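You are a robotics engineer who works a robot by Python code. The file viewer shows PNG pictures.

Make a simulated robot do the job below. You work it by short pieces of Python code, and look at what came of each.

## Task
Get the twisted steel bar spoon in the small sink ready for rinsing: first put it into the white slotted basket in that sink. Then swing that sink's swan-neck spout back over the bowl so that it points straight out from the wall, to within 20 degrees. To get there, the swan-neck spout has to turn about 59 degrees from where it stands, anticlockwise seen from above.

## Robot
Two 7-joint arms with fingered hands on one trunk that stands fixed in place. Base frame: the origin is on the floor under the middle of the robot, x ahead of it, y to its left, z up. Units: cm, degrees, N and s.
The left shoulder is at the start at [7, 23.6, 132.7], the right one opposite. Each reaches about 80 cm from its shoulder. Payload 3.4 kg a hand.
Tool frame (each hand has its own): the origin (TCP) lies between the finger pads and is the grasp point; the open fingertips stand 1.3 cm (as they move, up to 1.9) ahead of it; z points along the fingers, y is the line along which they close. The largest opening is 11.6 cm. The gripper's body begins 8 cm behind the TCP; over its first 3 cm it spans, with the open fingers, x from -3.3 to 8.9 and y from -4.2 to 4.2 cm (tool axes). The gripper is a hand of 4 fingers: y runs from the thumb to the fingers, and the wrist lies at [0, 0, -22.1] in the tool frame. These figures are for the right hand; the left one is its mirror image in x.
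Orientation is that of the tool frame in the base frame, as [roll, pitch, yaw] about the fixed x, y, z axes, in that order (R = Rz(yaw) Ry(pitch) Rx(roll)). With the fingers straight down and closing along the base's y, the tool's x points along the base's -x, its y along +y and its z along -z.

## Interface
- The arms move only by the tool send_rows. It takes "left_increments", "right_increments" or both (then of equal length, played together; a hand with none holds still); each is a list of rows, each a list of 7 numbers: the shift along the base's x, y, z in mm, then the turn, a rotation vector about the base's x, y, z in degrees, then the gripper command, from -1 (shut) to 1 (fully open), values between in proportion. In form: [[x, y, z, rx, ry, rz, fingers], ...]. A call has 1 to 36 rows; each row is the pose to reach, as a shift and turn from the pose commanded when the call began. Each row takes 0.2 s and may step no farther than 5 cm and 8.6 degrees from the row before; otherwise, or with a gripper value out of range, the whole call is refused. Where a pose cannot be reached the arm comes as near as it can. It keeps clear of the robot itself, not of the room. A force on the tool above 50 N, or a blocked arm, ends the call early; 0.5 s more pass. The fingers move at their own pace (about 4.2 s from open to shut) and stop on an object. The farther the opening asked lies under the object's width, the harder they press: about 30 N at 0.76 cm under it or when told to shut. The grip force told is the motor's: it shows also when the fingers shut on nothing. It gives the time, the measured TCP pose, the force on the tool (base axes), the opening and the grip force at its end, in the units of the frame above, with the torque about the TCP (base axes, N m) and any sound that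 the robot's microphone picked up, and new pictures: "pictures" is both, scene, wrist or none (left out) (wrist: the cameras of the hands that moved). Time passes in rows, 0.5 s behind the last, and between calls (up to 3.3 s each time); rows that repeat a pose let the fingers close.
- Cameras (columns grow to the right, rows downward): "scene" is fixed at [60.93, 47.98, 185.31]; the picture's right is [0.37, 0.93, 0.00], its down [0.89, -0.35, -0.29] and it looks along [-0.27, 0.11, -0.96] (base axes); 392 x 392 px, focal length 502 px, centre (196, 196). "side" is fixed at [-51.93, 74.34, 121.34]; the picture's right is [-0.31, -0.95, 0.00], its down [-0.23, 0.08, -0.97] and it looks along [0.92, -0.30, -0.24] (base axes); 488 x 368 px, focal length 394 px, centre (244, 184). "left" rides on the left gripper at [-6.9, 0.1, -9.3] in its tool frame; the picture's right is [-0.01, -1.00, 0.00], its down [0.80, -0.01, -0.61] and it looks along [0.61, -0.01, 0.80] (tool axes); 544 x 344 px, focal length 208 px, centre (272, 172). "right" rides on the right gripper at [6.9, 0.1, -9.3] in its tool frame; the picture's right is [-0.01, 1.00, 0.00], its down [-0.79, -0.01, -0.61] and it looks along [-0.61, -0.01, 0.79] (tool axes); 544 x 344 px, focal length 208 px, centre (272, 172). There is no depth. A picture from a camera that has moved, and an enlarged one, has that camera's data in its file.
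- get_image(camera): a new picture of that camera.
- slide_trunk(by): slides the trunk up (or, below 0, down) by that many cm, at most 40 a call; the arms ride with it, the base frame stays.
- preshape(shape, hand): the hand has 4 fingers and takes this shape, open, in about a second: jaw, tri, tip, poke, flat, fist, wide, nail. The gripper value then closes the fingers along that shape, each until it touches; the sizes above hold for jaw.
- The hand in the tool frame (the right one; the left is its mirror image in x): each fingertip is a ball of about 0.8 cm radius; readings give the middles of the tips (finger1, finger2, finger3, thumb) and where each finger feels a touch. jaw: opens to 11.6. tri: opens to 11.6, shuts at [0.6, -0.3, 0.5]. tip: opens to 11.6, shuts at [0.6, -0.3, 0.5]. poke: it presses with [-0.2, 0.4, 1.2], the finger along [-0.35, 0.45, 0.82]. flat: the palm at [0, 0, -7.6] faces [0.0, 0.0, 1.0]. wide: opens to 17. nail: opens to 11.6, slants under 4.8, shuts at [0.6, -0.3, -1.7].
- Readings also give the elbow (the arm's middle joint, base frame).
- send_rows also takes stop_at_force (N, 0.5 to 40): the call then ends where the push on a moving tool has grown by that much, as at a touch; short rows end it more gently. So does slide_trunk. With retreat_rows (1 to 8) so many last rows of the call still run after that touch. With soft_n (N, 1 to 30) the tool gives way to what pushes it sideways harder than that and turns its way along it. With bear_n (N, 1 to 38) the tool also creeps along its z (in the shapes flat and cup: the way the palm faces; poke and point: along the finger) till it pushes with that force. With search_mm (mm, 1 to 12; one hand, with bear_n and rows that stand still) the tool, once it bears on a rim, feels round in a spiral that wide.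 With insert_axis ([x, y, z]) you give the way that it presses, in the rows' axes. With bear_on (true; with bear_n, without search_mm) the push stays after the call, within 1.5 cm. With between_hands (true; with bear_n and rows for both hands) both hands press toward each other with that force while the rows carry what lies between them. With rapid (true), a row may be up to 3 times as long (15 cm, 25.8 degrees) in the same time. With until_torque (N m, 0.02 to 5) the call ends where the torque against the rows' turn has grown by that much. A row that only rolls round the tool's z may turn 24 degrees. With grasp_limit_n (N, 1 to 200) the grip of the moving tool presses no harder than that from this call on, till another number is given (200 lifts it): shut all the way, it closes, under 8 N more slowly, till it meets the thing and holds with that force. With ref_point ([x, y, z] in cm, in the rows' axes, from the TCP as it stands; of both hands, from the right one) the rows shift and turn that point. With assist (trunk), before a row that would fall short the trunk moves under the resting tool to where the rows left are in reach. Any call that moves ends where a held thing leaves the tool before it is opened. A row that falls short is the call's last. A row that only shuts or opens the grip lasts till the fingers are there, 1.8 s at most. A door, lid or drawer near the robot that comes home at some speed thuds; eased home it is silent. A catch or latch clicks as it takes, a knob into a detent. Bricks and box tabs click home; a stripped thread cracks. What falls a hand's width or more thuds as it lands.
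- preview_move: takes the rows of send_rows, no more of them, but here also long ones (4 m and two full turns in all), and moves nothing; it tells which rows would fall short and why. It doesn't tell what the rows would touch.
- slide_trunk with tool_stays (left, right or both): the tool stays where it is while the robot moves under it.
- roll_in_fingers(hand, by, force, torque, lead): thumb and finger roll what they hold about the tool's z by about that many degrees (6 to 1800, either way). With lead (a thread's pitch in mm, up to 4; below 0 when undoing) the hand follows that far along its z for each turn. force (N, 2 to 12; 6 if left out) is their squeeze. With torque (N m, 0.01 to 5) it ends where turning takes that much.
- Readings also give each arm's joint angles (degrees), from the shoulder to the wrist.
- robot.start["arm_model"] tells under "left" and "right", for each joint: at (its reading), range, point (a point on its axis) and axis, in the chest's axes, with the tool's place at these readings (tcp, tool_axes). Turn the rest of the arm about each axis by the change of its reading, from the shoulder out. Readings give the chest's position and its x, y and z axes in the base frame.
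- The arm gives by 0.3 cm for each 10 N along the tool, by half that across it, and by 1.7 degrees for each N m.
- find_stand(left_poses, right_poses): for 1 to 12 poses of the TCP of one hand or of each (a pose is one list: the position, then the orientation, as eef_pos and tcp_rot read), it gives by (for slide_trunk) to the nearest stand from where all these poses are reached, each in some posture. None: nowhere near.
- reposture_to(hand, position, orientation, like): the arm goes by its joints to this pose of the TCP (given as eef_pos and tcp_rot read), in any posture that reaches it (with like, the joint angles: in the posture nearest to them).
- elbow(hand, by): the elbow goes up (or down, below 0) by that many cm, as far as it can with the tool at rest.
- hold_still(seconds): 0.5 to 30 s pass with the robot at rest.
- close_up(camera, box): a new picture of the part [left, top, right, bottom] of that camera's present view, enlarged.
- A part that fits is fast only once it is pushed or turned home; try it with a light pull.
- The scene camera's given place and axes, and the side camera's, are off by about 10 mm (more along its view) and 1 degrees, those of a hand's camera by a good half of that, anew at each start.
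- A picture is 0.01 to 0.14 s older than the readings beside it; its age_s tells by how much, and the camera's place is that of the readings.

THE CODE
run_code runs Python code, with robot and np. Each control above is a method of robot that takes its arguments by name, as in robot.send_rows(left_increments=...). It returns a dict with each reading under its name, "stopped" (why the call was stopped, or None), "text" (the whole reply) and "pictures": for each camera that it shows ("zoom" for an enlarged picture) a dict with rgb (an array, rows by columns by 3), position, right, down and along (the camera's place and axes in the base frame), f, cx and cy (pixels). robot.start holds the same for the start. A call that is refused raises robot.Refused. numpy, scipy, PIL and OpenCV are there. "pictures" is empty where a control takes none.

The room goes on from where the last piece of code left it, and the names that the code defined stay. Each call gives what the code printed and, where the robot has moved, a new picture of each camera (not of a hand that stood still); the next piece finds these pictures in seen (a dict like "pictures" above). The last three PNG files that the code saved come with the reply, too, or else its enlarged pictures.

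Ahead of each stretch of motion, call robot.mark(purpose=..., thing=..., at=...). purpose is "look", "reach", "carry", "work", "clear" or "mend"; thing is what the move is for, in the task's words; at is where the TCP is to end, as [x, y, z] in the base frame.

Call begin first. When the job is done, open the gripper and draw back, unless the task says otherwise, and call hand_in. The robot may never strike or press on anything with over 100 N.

Request:
begin()

```text
The code runs in /workdir/runs/start0.
clock: 0.0
left_eef_pos: [31.02, 39.24, 125.83]
left_tcp_rot: [-179.8, 0.0, -180.0]
left_force: [-0.1, 0.3, -0.9]
left_moment: [0.04, 0.0, 0.02]
left_width: 11.59
left_finger_force: 0.1
left_shape: jaw
left_fingertips: [[-1.91, 6.61, 0.49], [1.95, 6.65, 0.45], [1.85, -6.65, 0.53], [-1.95, -6.58, 0.48]]
left_joint angles: [44.8, 108.2, -20.7, 123.7, -64.6, 103.1, -63.5]
left_elbow: [3.59, 50.08, 139.95]
right_eef_pos: [28.57, 1.34, 127.86]
right_tcp_rot: [179.9, -0.2, 180.0]
right_force: [1.1, -0.1, 0.4]
right_moment: [0.03, 0.01, 0.01]
right_width: 11.61
right_finger_force: 0.1
right_shape: jaw
right_fingertips: [[1.89, 6.52, 0.47], [-1.92, 6.58, 0.5], [-1.95, -6.59, 0.48], [1.86, -6.6, 0.55]]
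right_joint angles: [146.1, 16.2, -104.5, 112.4, -37.8, 76.8, 172.5]
right_elbow: [22.61, -28.26, 154.54]
trunk travel left (down, up): [-83.3, 10.7]
chest position: [0.19, 0.08, 132.66]
chest axes: [[1.0, 0.0004, -0.0015], [-0.0004, 1.0, -0.0014], [0.0015, 0.0014, 1.0]]
at 0 s; pictures: scene, right, left, side
```

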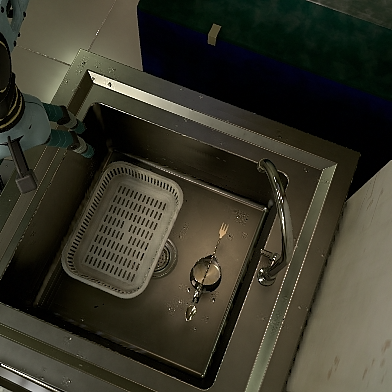

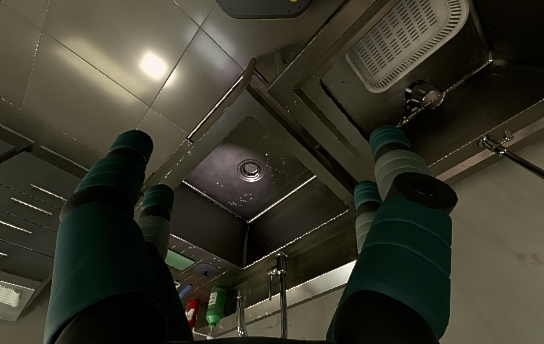

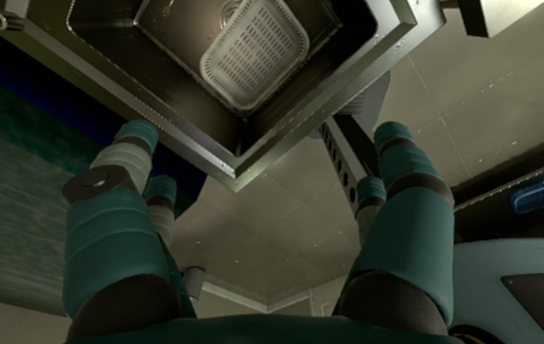

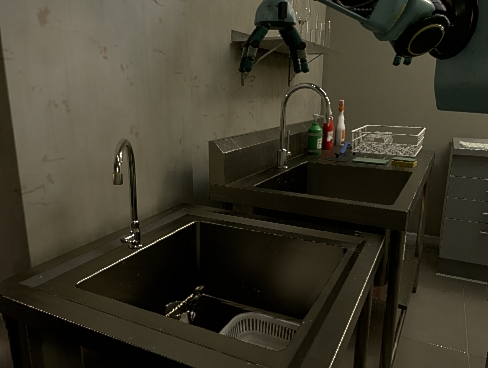

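```python
import numpy as np
from PIL import Image
S=robot.start
print(S.keys())
for k,p in S['pictures'].items():
    print(k,{a:b for a,b in p.items() if a!='rgb'})
print(S['arm_model'])
def save(p,name,sc=1,gam=1.0):
    a=np.array(p['rgb']).astype(float)/255
    a=(a**gam*255).astype(np.uint8)
    im=Image.fromarray(a)
    if sc!=1: im=im.resize((int(im.width*sc),int(im.height*sc)),Image.LANCZOS)
    im.save(name)
z1=robot.close_up(camera='scene',box=[150,200,290,340])['pictures']['zoom']
print({a:b for a,b in z1.items() if a!='rgb'},np.array(z1['rgb']).shape)
save(z1,'z1.png',1,0.7)
save(S['pictures']['scene'],'s.png',2.5,0.6)
save(S['pictures']['side'],'sd.png',2.2,0.6)
```

```text
dict_keys(['stopped', 'text', 'clock', 'left_eef_pos', 'left_tcp_rot', 'left_force', 'left_moment', 'left_width', 'left_finger_force', 'left_shape', 'left_fingertips', 'left_joint angles', 'left_elbow', 'right_eef_pos', 'right_tcp_rot', 'right_force', 'right_moment', 'right_width', 'right_finger_force', 'right_shape', 'right_fingertips', 'right_joint angles', 'right_elbow', 'trunk travel left (down, up)', 'chest position', 'chest axes', 'pictures', 'arm_model'])
scene {'position': array([ 60.93,  47.98, 185.31]), 'right': array([0.368 , 0.9298, 0.    ]), 'down': array([ 0.8892, -0.352 , -0.2922]), 'along': array([-0.2717,  0.1075, -0.9564]), 'f': 502.2, 'cx': 196.0, 'cy': 196.0, 'age_s': 0.04}
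right {'position': array([ 21.58,   1.22, 137.17]), 'right': array([1.e-02, 1.e+00, 7.e-04]), 'down': array([ 0.7951, -0.0083,  0.6064]), 'along': array([ 0.6064, -0.0054, -0.7951]), 'f': 207.8, 'cx': 272.0, 'cy': 172.0, 'age_s': 0.014}
left {'position': array([ 37.99,  39.4 , 135.  ]), 'right': array([ 9.7e-03, -1.0e+00,  1.0e-04]), 'down': array([-0.7948, -0.0076,  0.6068]), 'along': array([-0.6067, -0.006 , -0.7949]), 'f': 207.8, 'cx': 272.0, 'cy': 172.0, 'age_s': 0.026}
side {'position': array([-51.93,  74.34, 121.34]), 'right': array([-0.3133, -0.9496,  0.    ]), 'down': array([-0.2316,  0.0764, -0.9698]), 'along': array([ 0.921 , -0.3039, -0.2439]), 'f': 394.4, 'cx': 244.0, 'cy': 184.0, 'age_s': 0.015}
{'left': {'at': [44.76, 108.24, -20.66, 123.67, -64.6, 103.12, -63.48], 'range': [[-66.0, 170.0], [-23.0, 147.0], [-147.0, 147.0], [2.0, 144.0], [-164.0, 164.0], [-115.0, 115.0], [-172.0, 172.0]], 'point': [[6.8, 16.73, 0.04], [6.8, 23.42, 0.05], [4.99, 31.21, 1.88], [3.35, 49.7, 7.37], [12.71, 47.92, 10.79], [30.69, 38.94, 15.49], [30.7, 38.95, 9.99]], 'axis': [[0.0, -1.0, -0.0014], [0.709, -0.001, 0.7052], [0.2207, -0.9495, -0.2232], [0.3766, 0.2941, -0.8785], [-0.8711, 0.435, -0.2278], [0.4462, 0.8949, 0.0026], [-0.0019, -0.0019, 1.0]], 'slides': [False, False, False, False, False, False, False], 'tcp': [30.73, 38.98, -6.65], 'tool_axes': [[-1.0, -0.0005, -0.0019], [-0.0005, 1.0, 0.0019], [0.0019, 0.0019, -1.0]]}, 'right': {'at': [146.14, 16.15, -104.5, 112.44, -37.81, 76.84, 172.52], 'range': [[-66.0, 170.0], [-23.0, 147.0], [-147.0, 147.0], [2.0, 144.0], [-164.0, 164.0], [-115.0, 115.0], [-172.0, 172.0]], 'point': [[6.8, -17.11, -0.01], [6.8, -23.8, -0.02], [11.18, -26.09, 6.53], [22.43, -28.78, 22.06], [25.47, -19.12, 22.08], [28.09, 0.82, 17.44], [28.1, 0.84,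 11.94]], 'axis': [[0.0, -1.0, -0.0014], [0.8312, 0.0008, -0.556], [0.534, -0.2794, 0.798], [-0.766, 0.2396, 0.5965], [0.127, 0.966, -0.225], [-0.9915, 0.1301, -0.001], [0.0014, 0.0026, -1.0]], 'slides': [False, False, False, False, False, False, False], 'tcp': [28.12, 0.88, -4.71], 'tool_axes': [[-1.0, -0.0002, -0.0014], [-0.0002, 1.0, 0.0026], [0.0014, 0.0026, -1.0]]}}
{'position': array([ 60.93,  47.98, 185.31]), 'right': array([0.368 , 0.9298, 0.    ]), 'down': array([ 0.8892, -0.352 , -0.2922]), 'along': array([-0.2717,  0.1075, -0.9564]), 'f': 1406.2, 'cx': 128.8, 'cy': -11.2, 'age_s': 0.04} (392, 392, 3)
at 0 s; pictures: z1.png, s.png, sd.png
```

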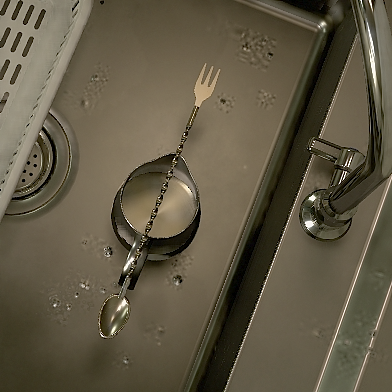

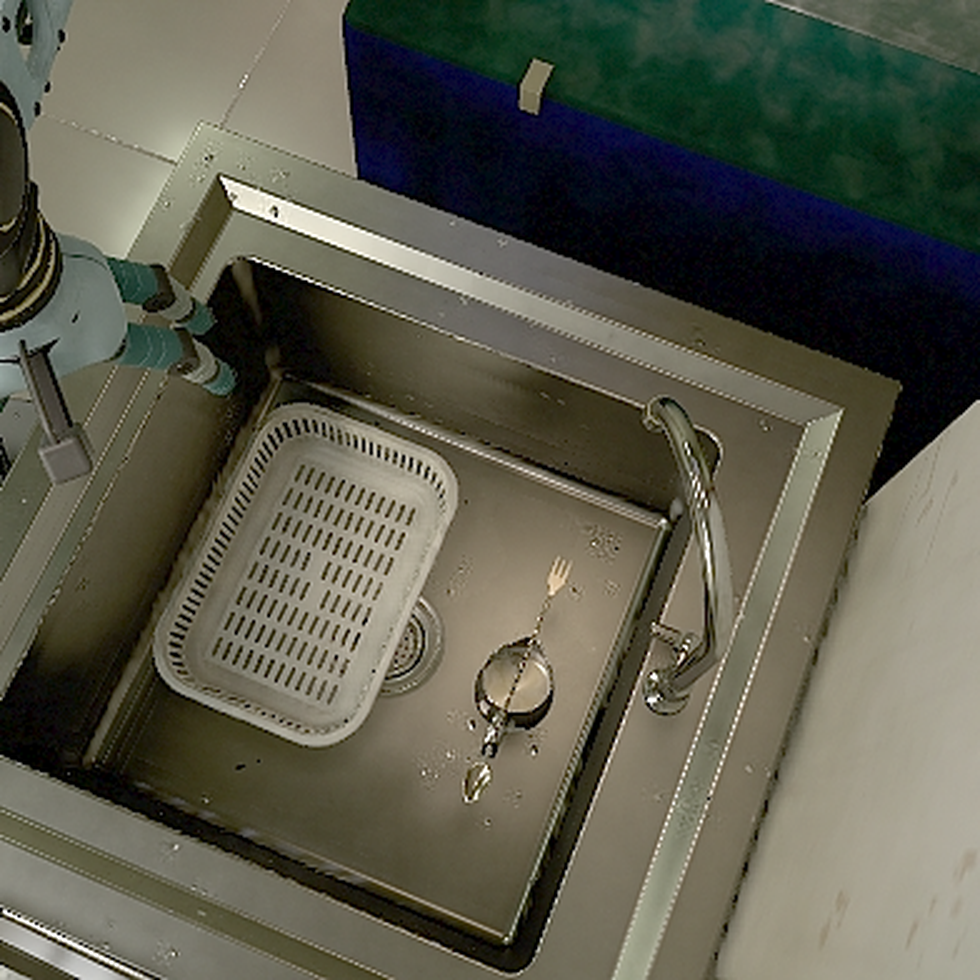

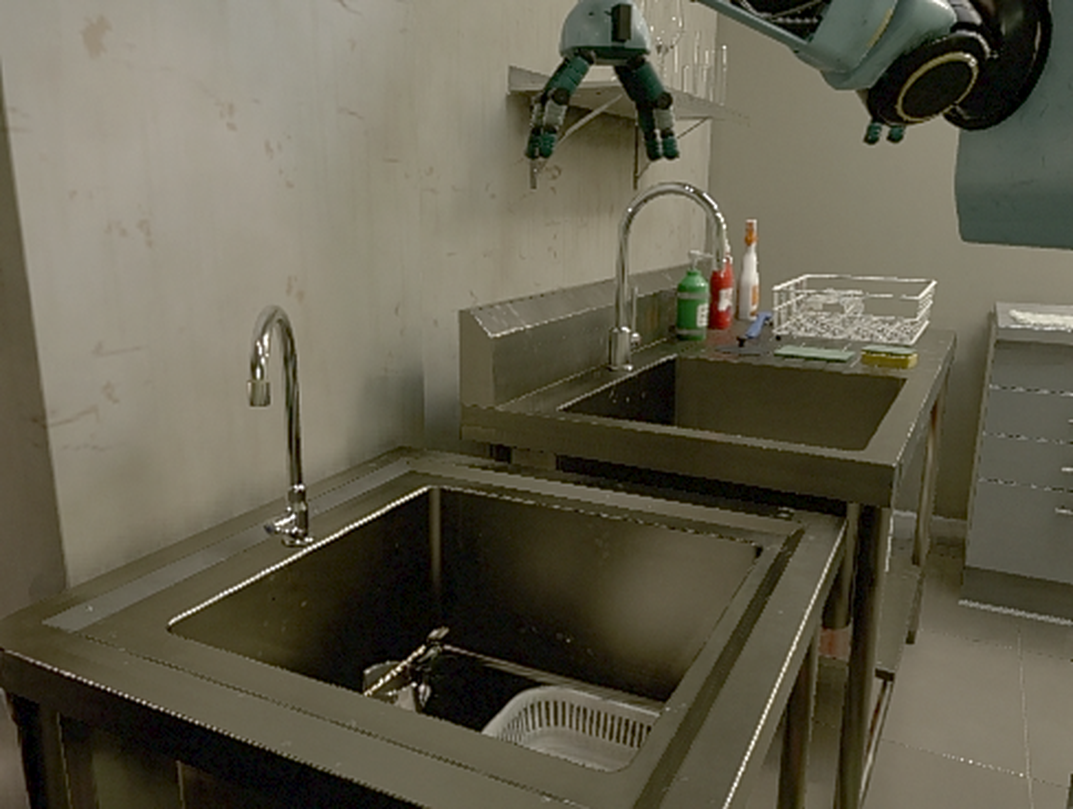

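```python
def cu(cam,box,name,sc=2,gam=0.65):
    z=robot.close_up(camera=cam,box=box)['pictures']['zoom']
    save(z,name,sc,gam); z['sc']=sc
    print(name,np.array(z['rgb']).shape,z['f'],z['cx'],z['cy'])
    return z
zs=cu('scene',[160,215,270,325],'zs.png',2.5)
zd=cu('side',[150,275,230,335],'zd.png',2)
zr=cu('right',[385,65,475,135],'zr.png',2)
```

```text
zs.png (392, 392, 3) 1789.8 128.3 -67.7
zd.png (368, 488, 3) 2406.1 573.4 -554.1
zr.png (344, 544, 3) 1021.4 -504.5 525.8
at 0 s; pictures: zs.png, zd.png, zr.png
```

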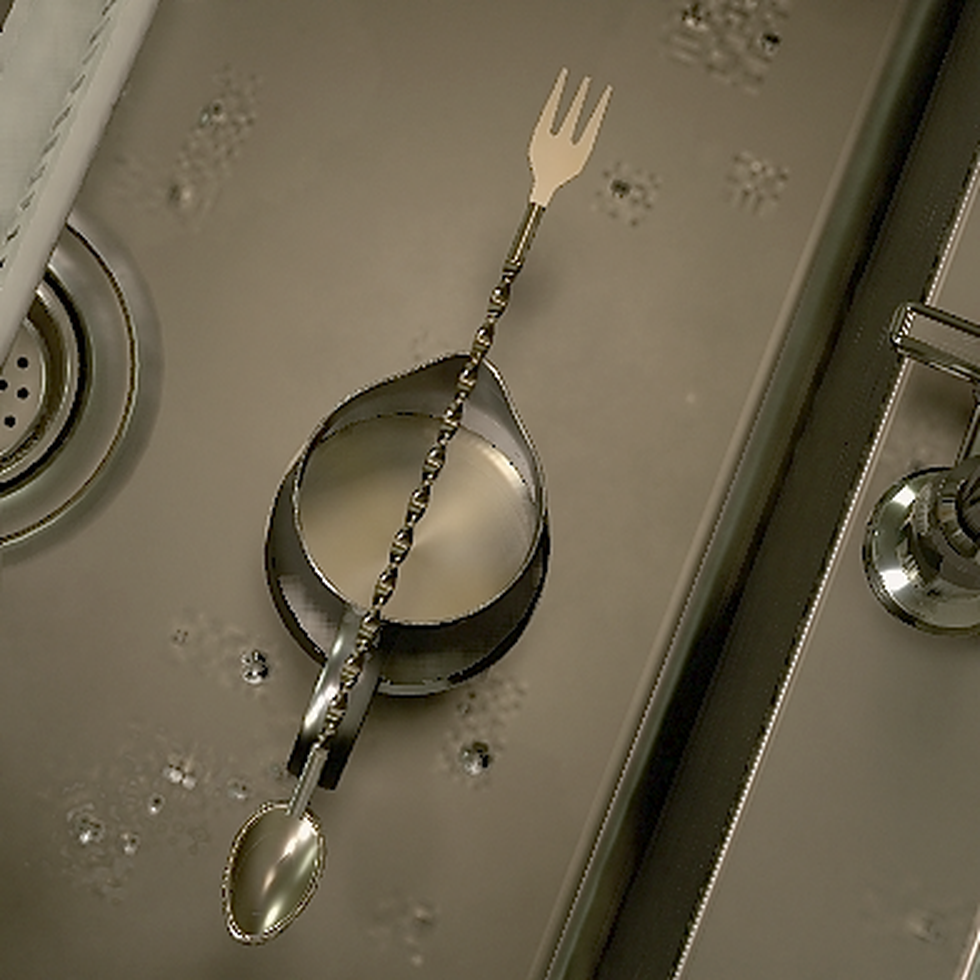

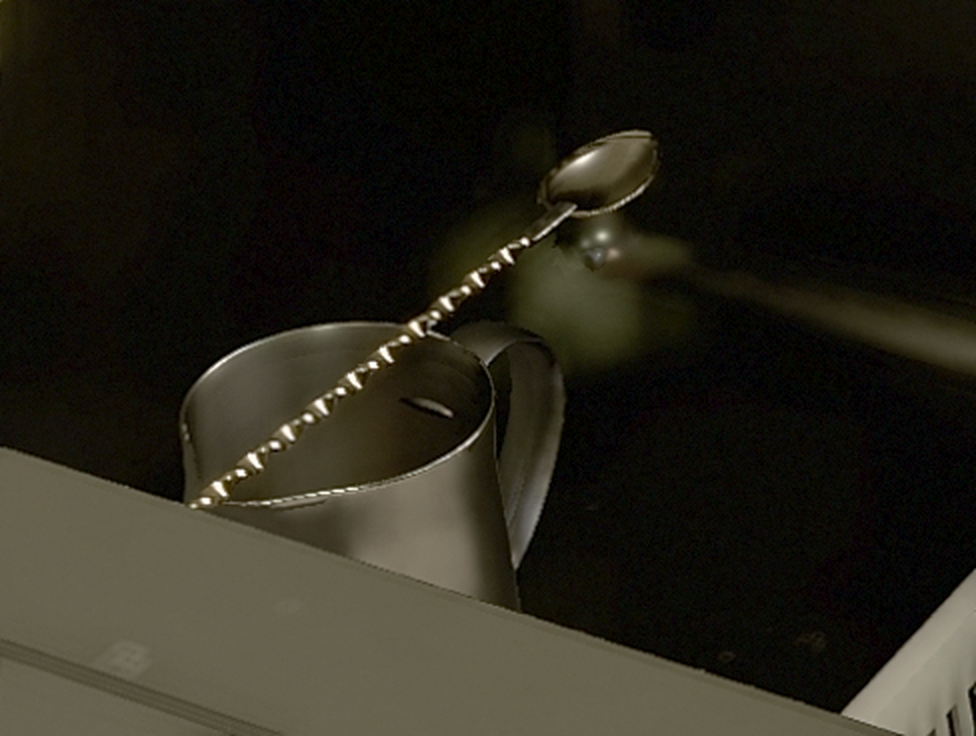

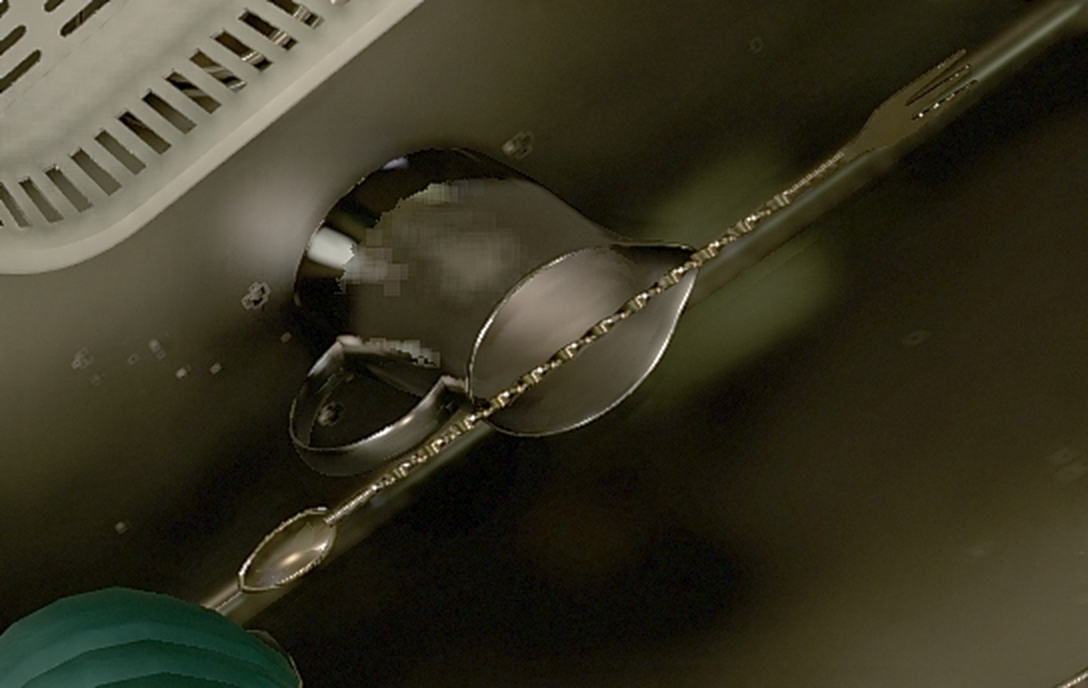

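```python
def ray(p,u,v,sc=None):
    sc=sc or p.get('sc',1)
    u=u/sc; v=v/sc
    d=np.array(p['along'])+np.array(p['right'])*(u-p['cx'])/p['f']+np.array(p['down'])*(v-p['cy'])/p['f']
    return np.array(p['position'],float),d/np.linalg.norm(d)
def tri(*rs):
    A=np.zeros((3,3));b=np.zeros(3)
    for o,d in rs:
        M=np.eye(3)-np.outer(d,d);A+=M;b+=M@o
    x=np.linalg.solve(A,b)
    return x.round(2),[round(float(np.linalg.norm(np.cross(x-o,d))),2) for o,d in rs]
def atz(r,z):
    o,d=r;return (o+d*(z-o[2])/d[2]).round(2)
def proj(p,x,sc=None):
    sc=sc or p.get('sc',1)
    q=np.array(x)-p['position'];w=q@p['along']
    return np.array([(q@p['right']/w*p['f']+p['cx'])*sc,(q@p['down']/w*p['f']+p['cy'])*sc]).round(1)
print('bowl tip',tri(ray(zs,243,943),ray(zd,652,133),ray(zr,241,588)))
print('bowl neck',tri(ray(zs,296,812),ray(zd,572,207),ray(zr,329,520)))
print('fork mid tip',tri(ray(zs,588,76),ray(zr,970,66)))
print('fork neck',tri(ray(zs,538,205),ray(zr,845,154)))
print('jug spout',tri(ray(zs,476,356),ray(zd,195,505),ray(zr,697,258)))
print('jug rear rim',tri(ray(zs,374,615),ray(zd,420,329),ray(zr,483,413)))
sc=dict(S['pictures']['scene']);sc['sc']=2.5
sd=dict(S['pictures']['side']);sd['sc']=2.2
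pr=S['pictures']['right'];pl=S['pictures']['left']
print('tap base',tri(ray(sc,665,692),ray(sd,297,540)))
print('tap nozzle',tri(ray(sc,655,420),ray(sd,259,400)))
print('bowl far corner wall',tri(ray(sc,520,972),ray(sd,433,487)))
t1=cu('scene',[225,145,325,295],'t1.png',2.5)
t2=cu('side',[90,130,170,255],'t2.png',2.2)
save(pl,'pl.png',2,0.7)
```

```text
bowl tip (array([55.22, 50.08, 62.33]), [1.98, 1.89, 0.98])
bowl neck (array([52.55, 52.65, 62.11]), [1.98, 1.89, 0.99])
fork mid tip (array([36.56, 65.47, 65.35]), [0.48, 0.48])
fork neck (array([39.31, 62.85, 65.29]), [0.38, 0.38])
jug spout (array([42.9 , 62.42, 61.7 ]), [2.5, 2.43, 1.1])
jug rear rim (array([48.43, 56.85, 61.93]), [2.23, 2.11, 1.02])
tap base (array([52.85, 69.21, 78.32]), [1.97, 1.97])
tap nozzle (array([ 36.23,  72.48, 100.3 ]), [1.89, 1.89])
bowl far corner wall (array([69.14, 49.02, 77.8 ]), [1.62, 1.62])
t1.png (392, 392, 3) 1312.5 -10.5 133.3
t2.png (368, 488, 3) 1161.2 579.6 159.0
at 0 s; pictures: t1.png, t2.png, pl.png
```

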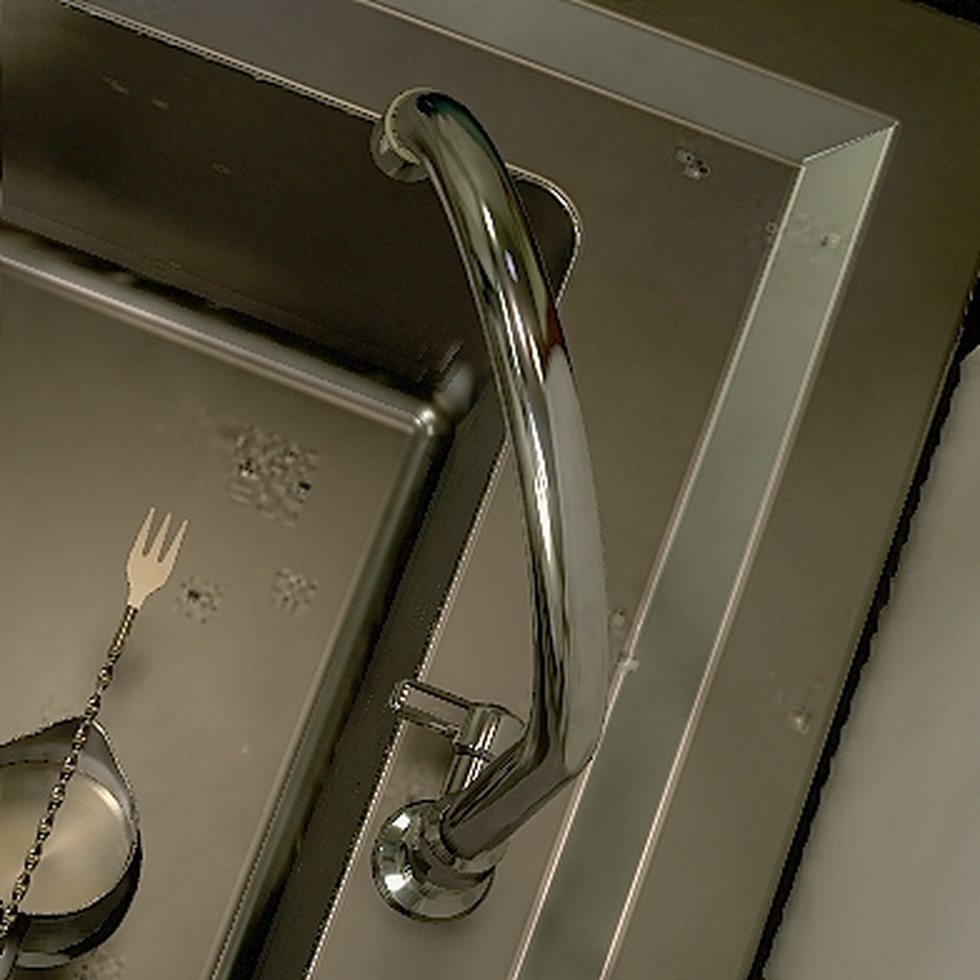

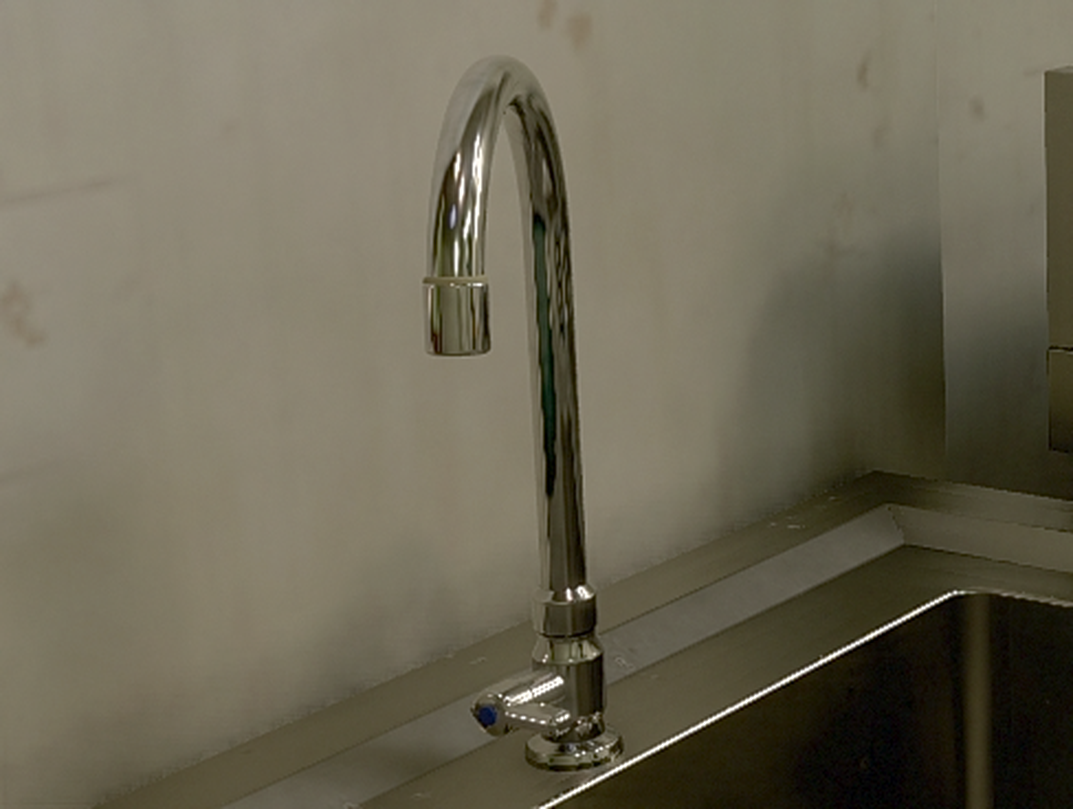

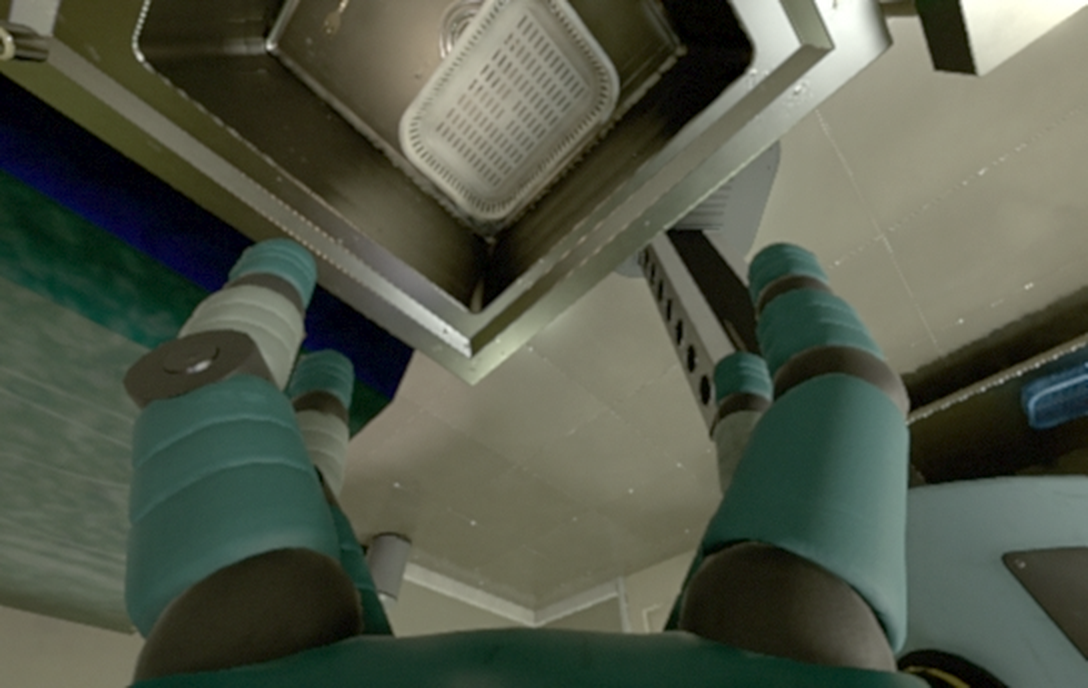

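```python
a1=cu('scene',[20,30,160,170],'a1.png',2.5)
a2=cu('side',[220,0,340,90],'a2.png',2)
a3=cu('left',[170,90,340,200],'a3.png',2)
```

```text
a1.png (392, 392, 3) 1406.2 492.8 464.8
a2.png (368, 488, 3) 1604.1 97.6 748.3
a3.png (344, 544, 3) 650.0 325.2 256.4
at 0 s; pictures: a1.png, a2.png, a3.png
```

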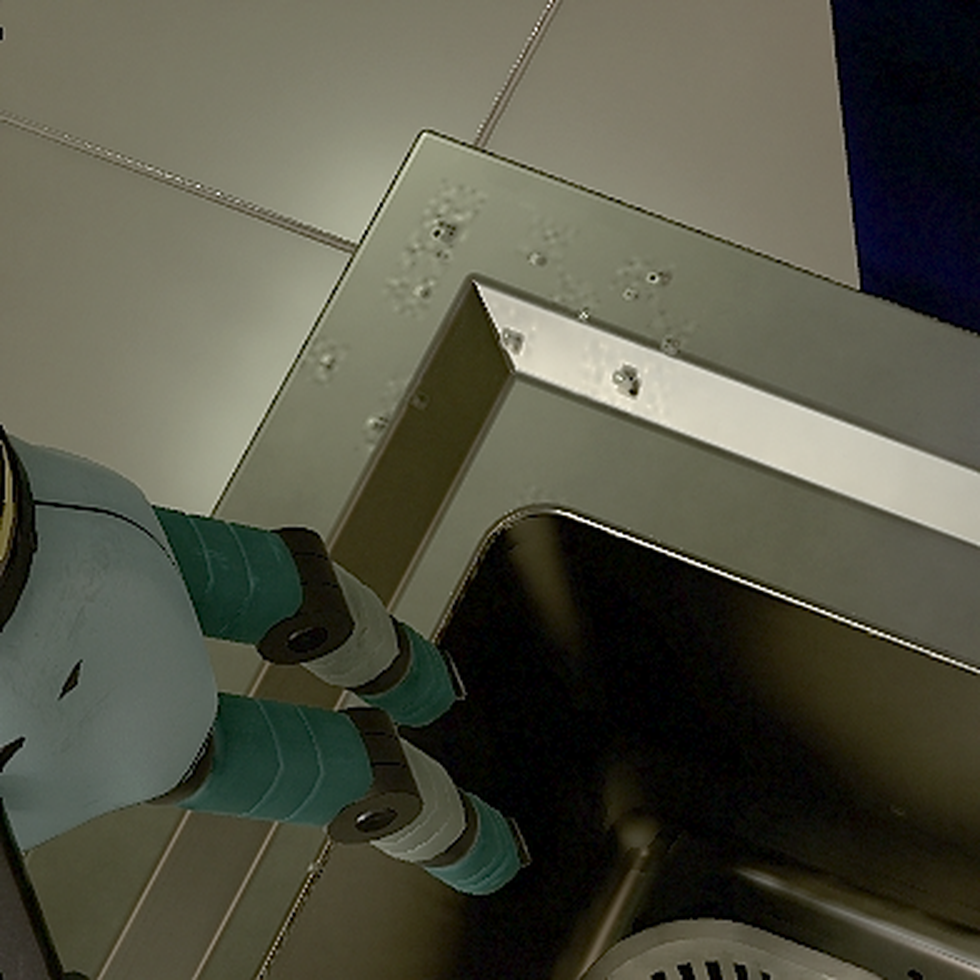

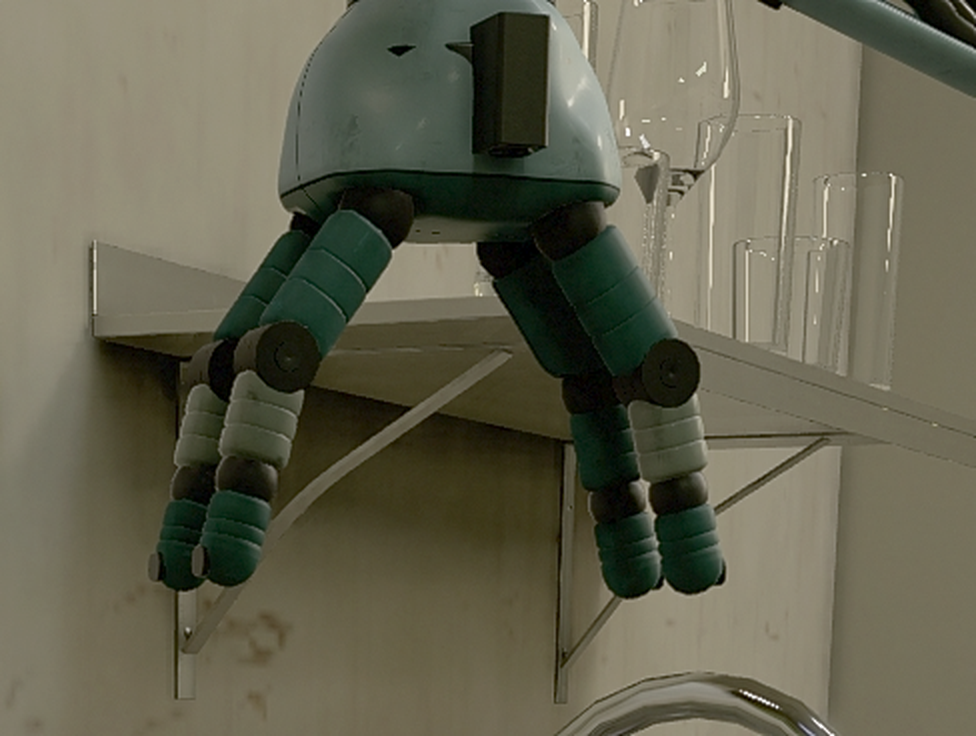

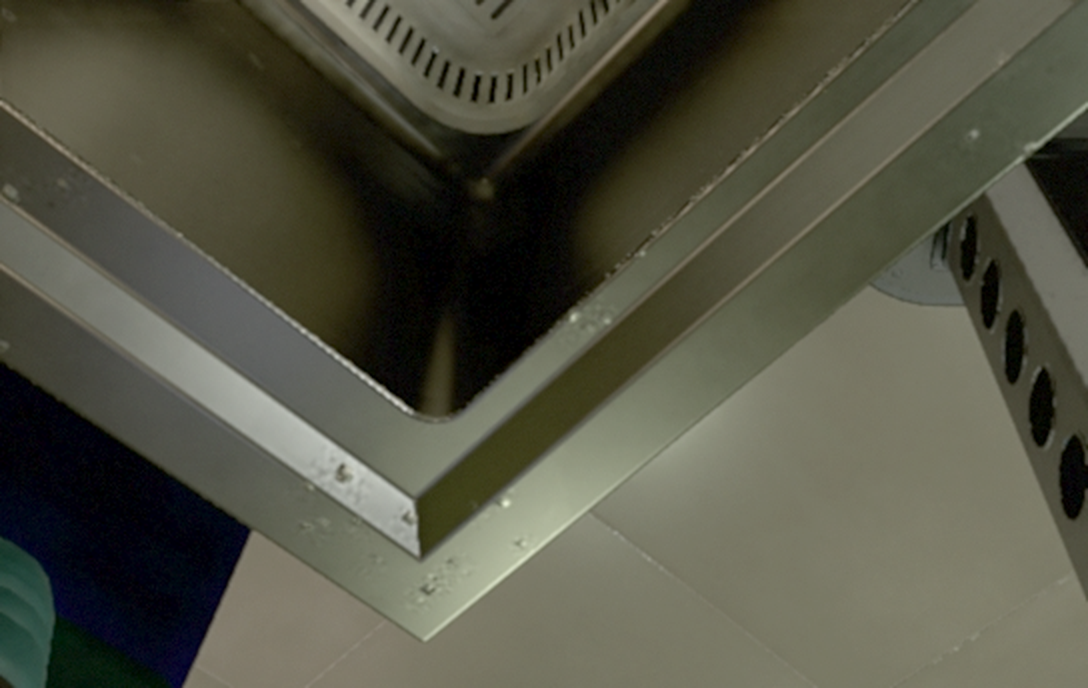

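```python
b1=cu('right',[250,0,544,186],'b1.png',2.2,0.55)
b2=cu('side',[160,190,400,368],'b2.png',2.2,0.55)
b3=cu('side',[0,190,240,368],'b3.png',2.2,0.55)
```

```text
b1.png (344, 544, 3) 384.4 40.9 318.1
b2.png (368, 488, 3) 802.0 170.8 -6.1
b3.png (368, 488, 3) 802.0 496.1 -6.1
at 0 s; pictures: b1.png, b2.png, b3.png
```

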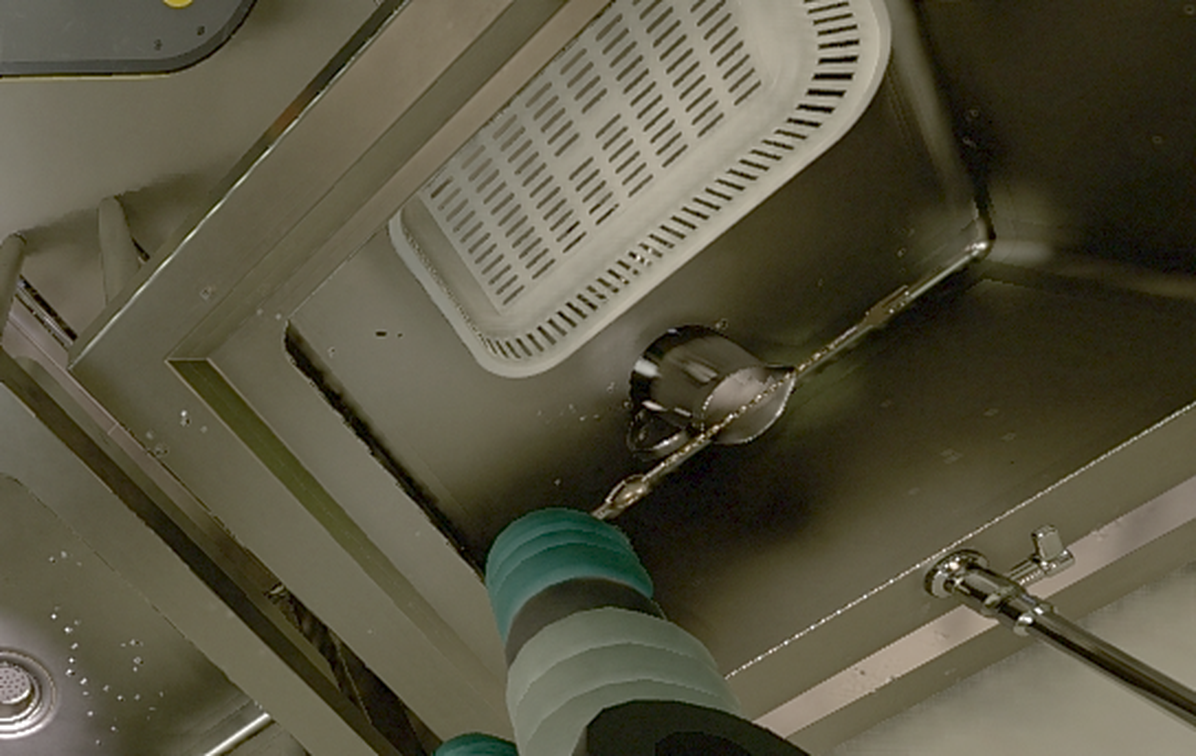

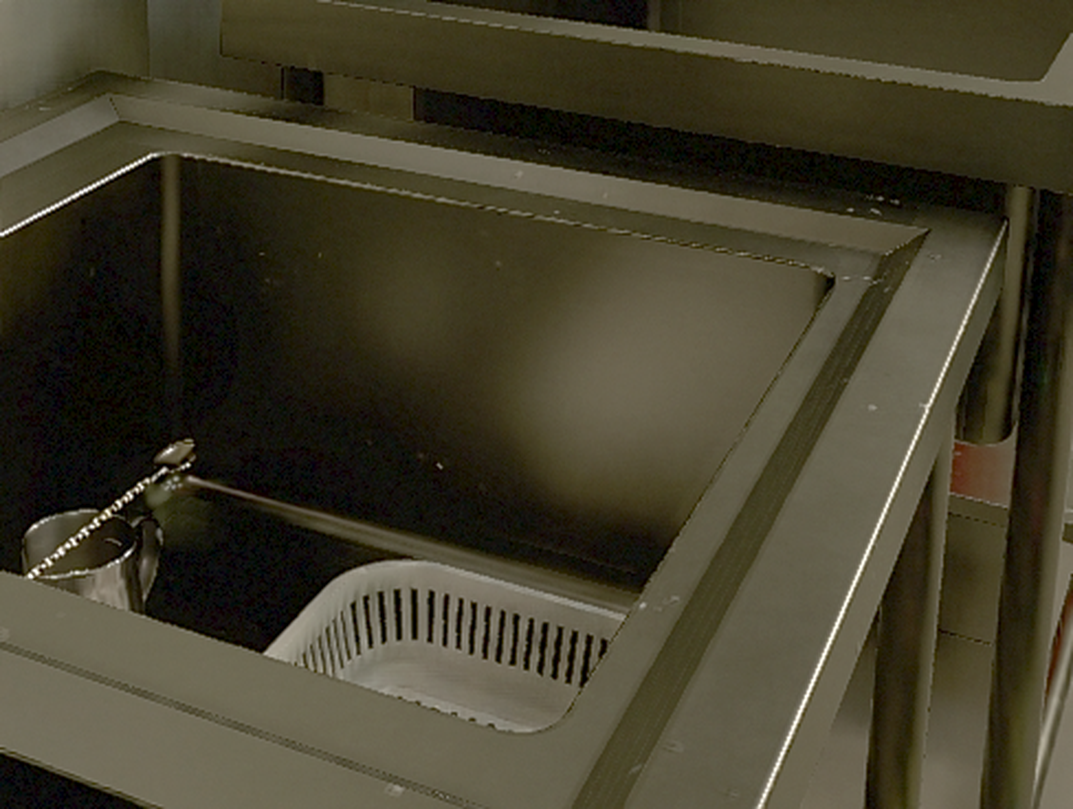

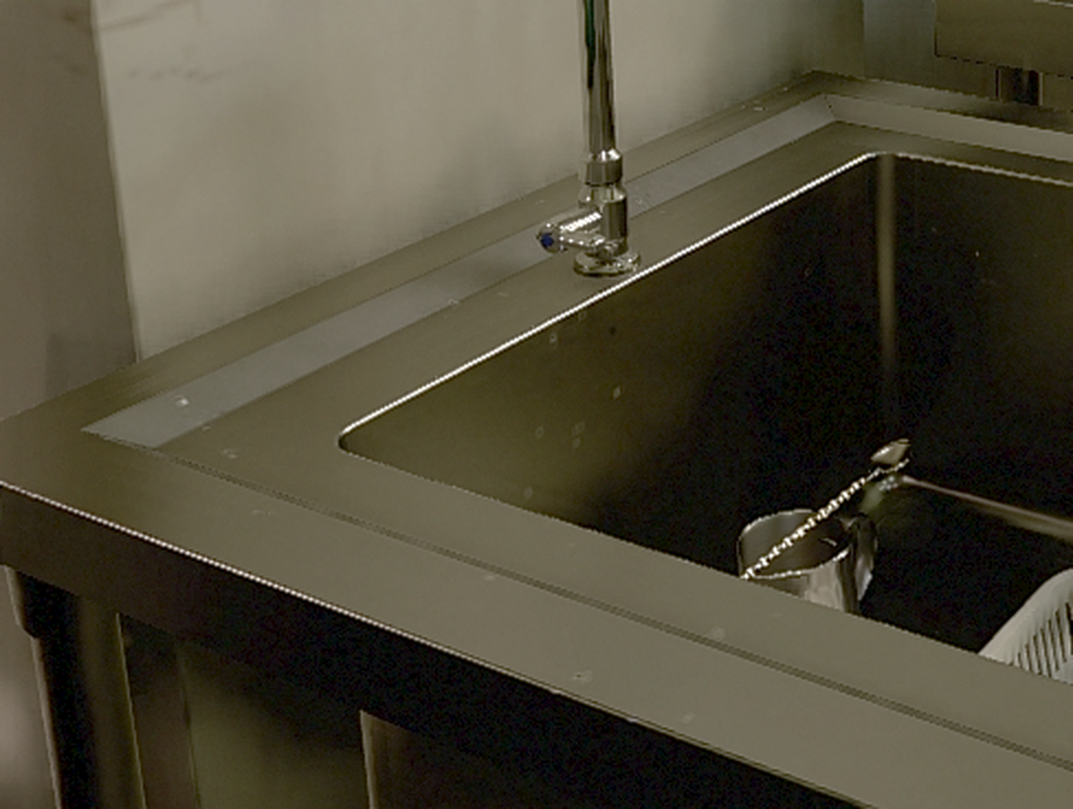

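```python
c1=cu('left',[0,0,200,126],'c1.png',2,0.6)
c2=cu('left',[280,0,480,126],'c2.png',2,0.6)
c3=cu('scene',[0,150,242,392],'c3.png',2.5,0.55)
```

```text
c1.png (344, 544, 3) 565.3 739.8 467.8
c2.png (344, 544, 3) 565.3 -21.8 467.8
c3.png (392, 392, 3) 813.5 317.5 74.5
at 0 s; pictures: c1.png, c2.png, c3.png
```

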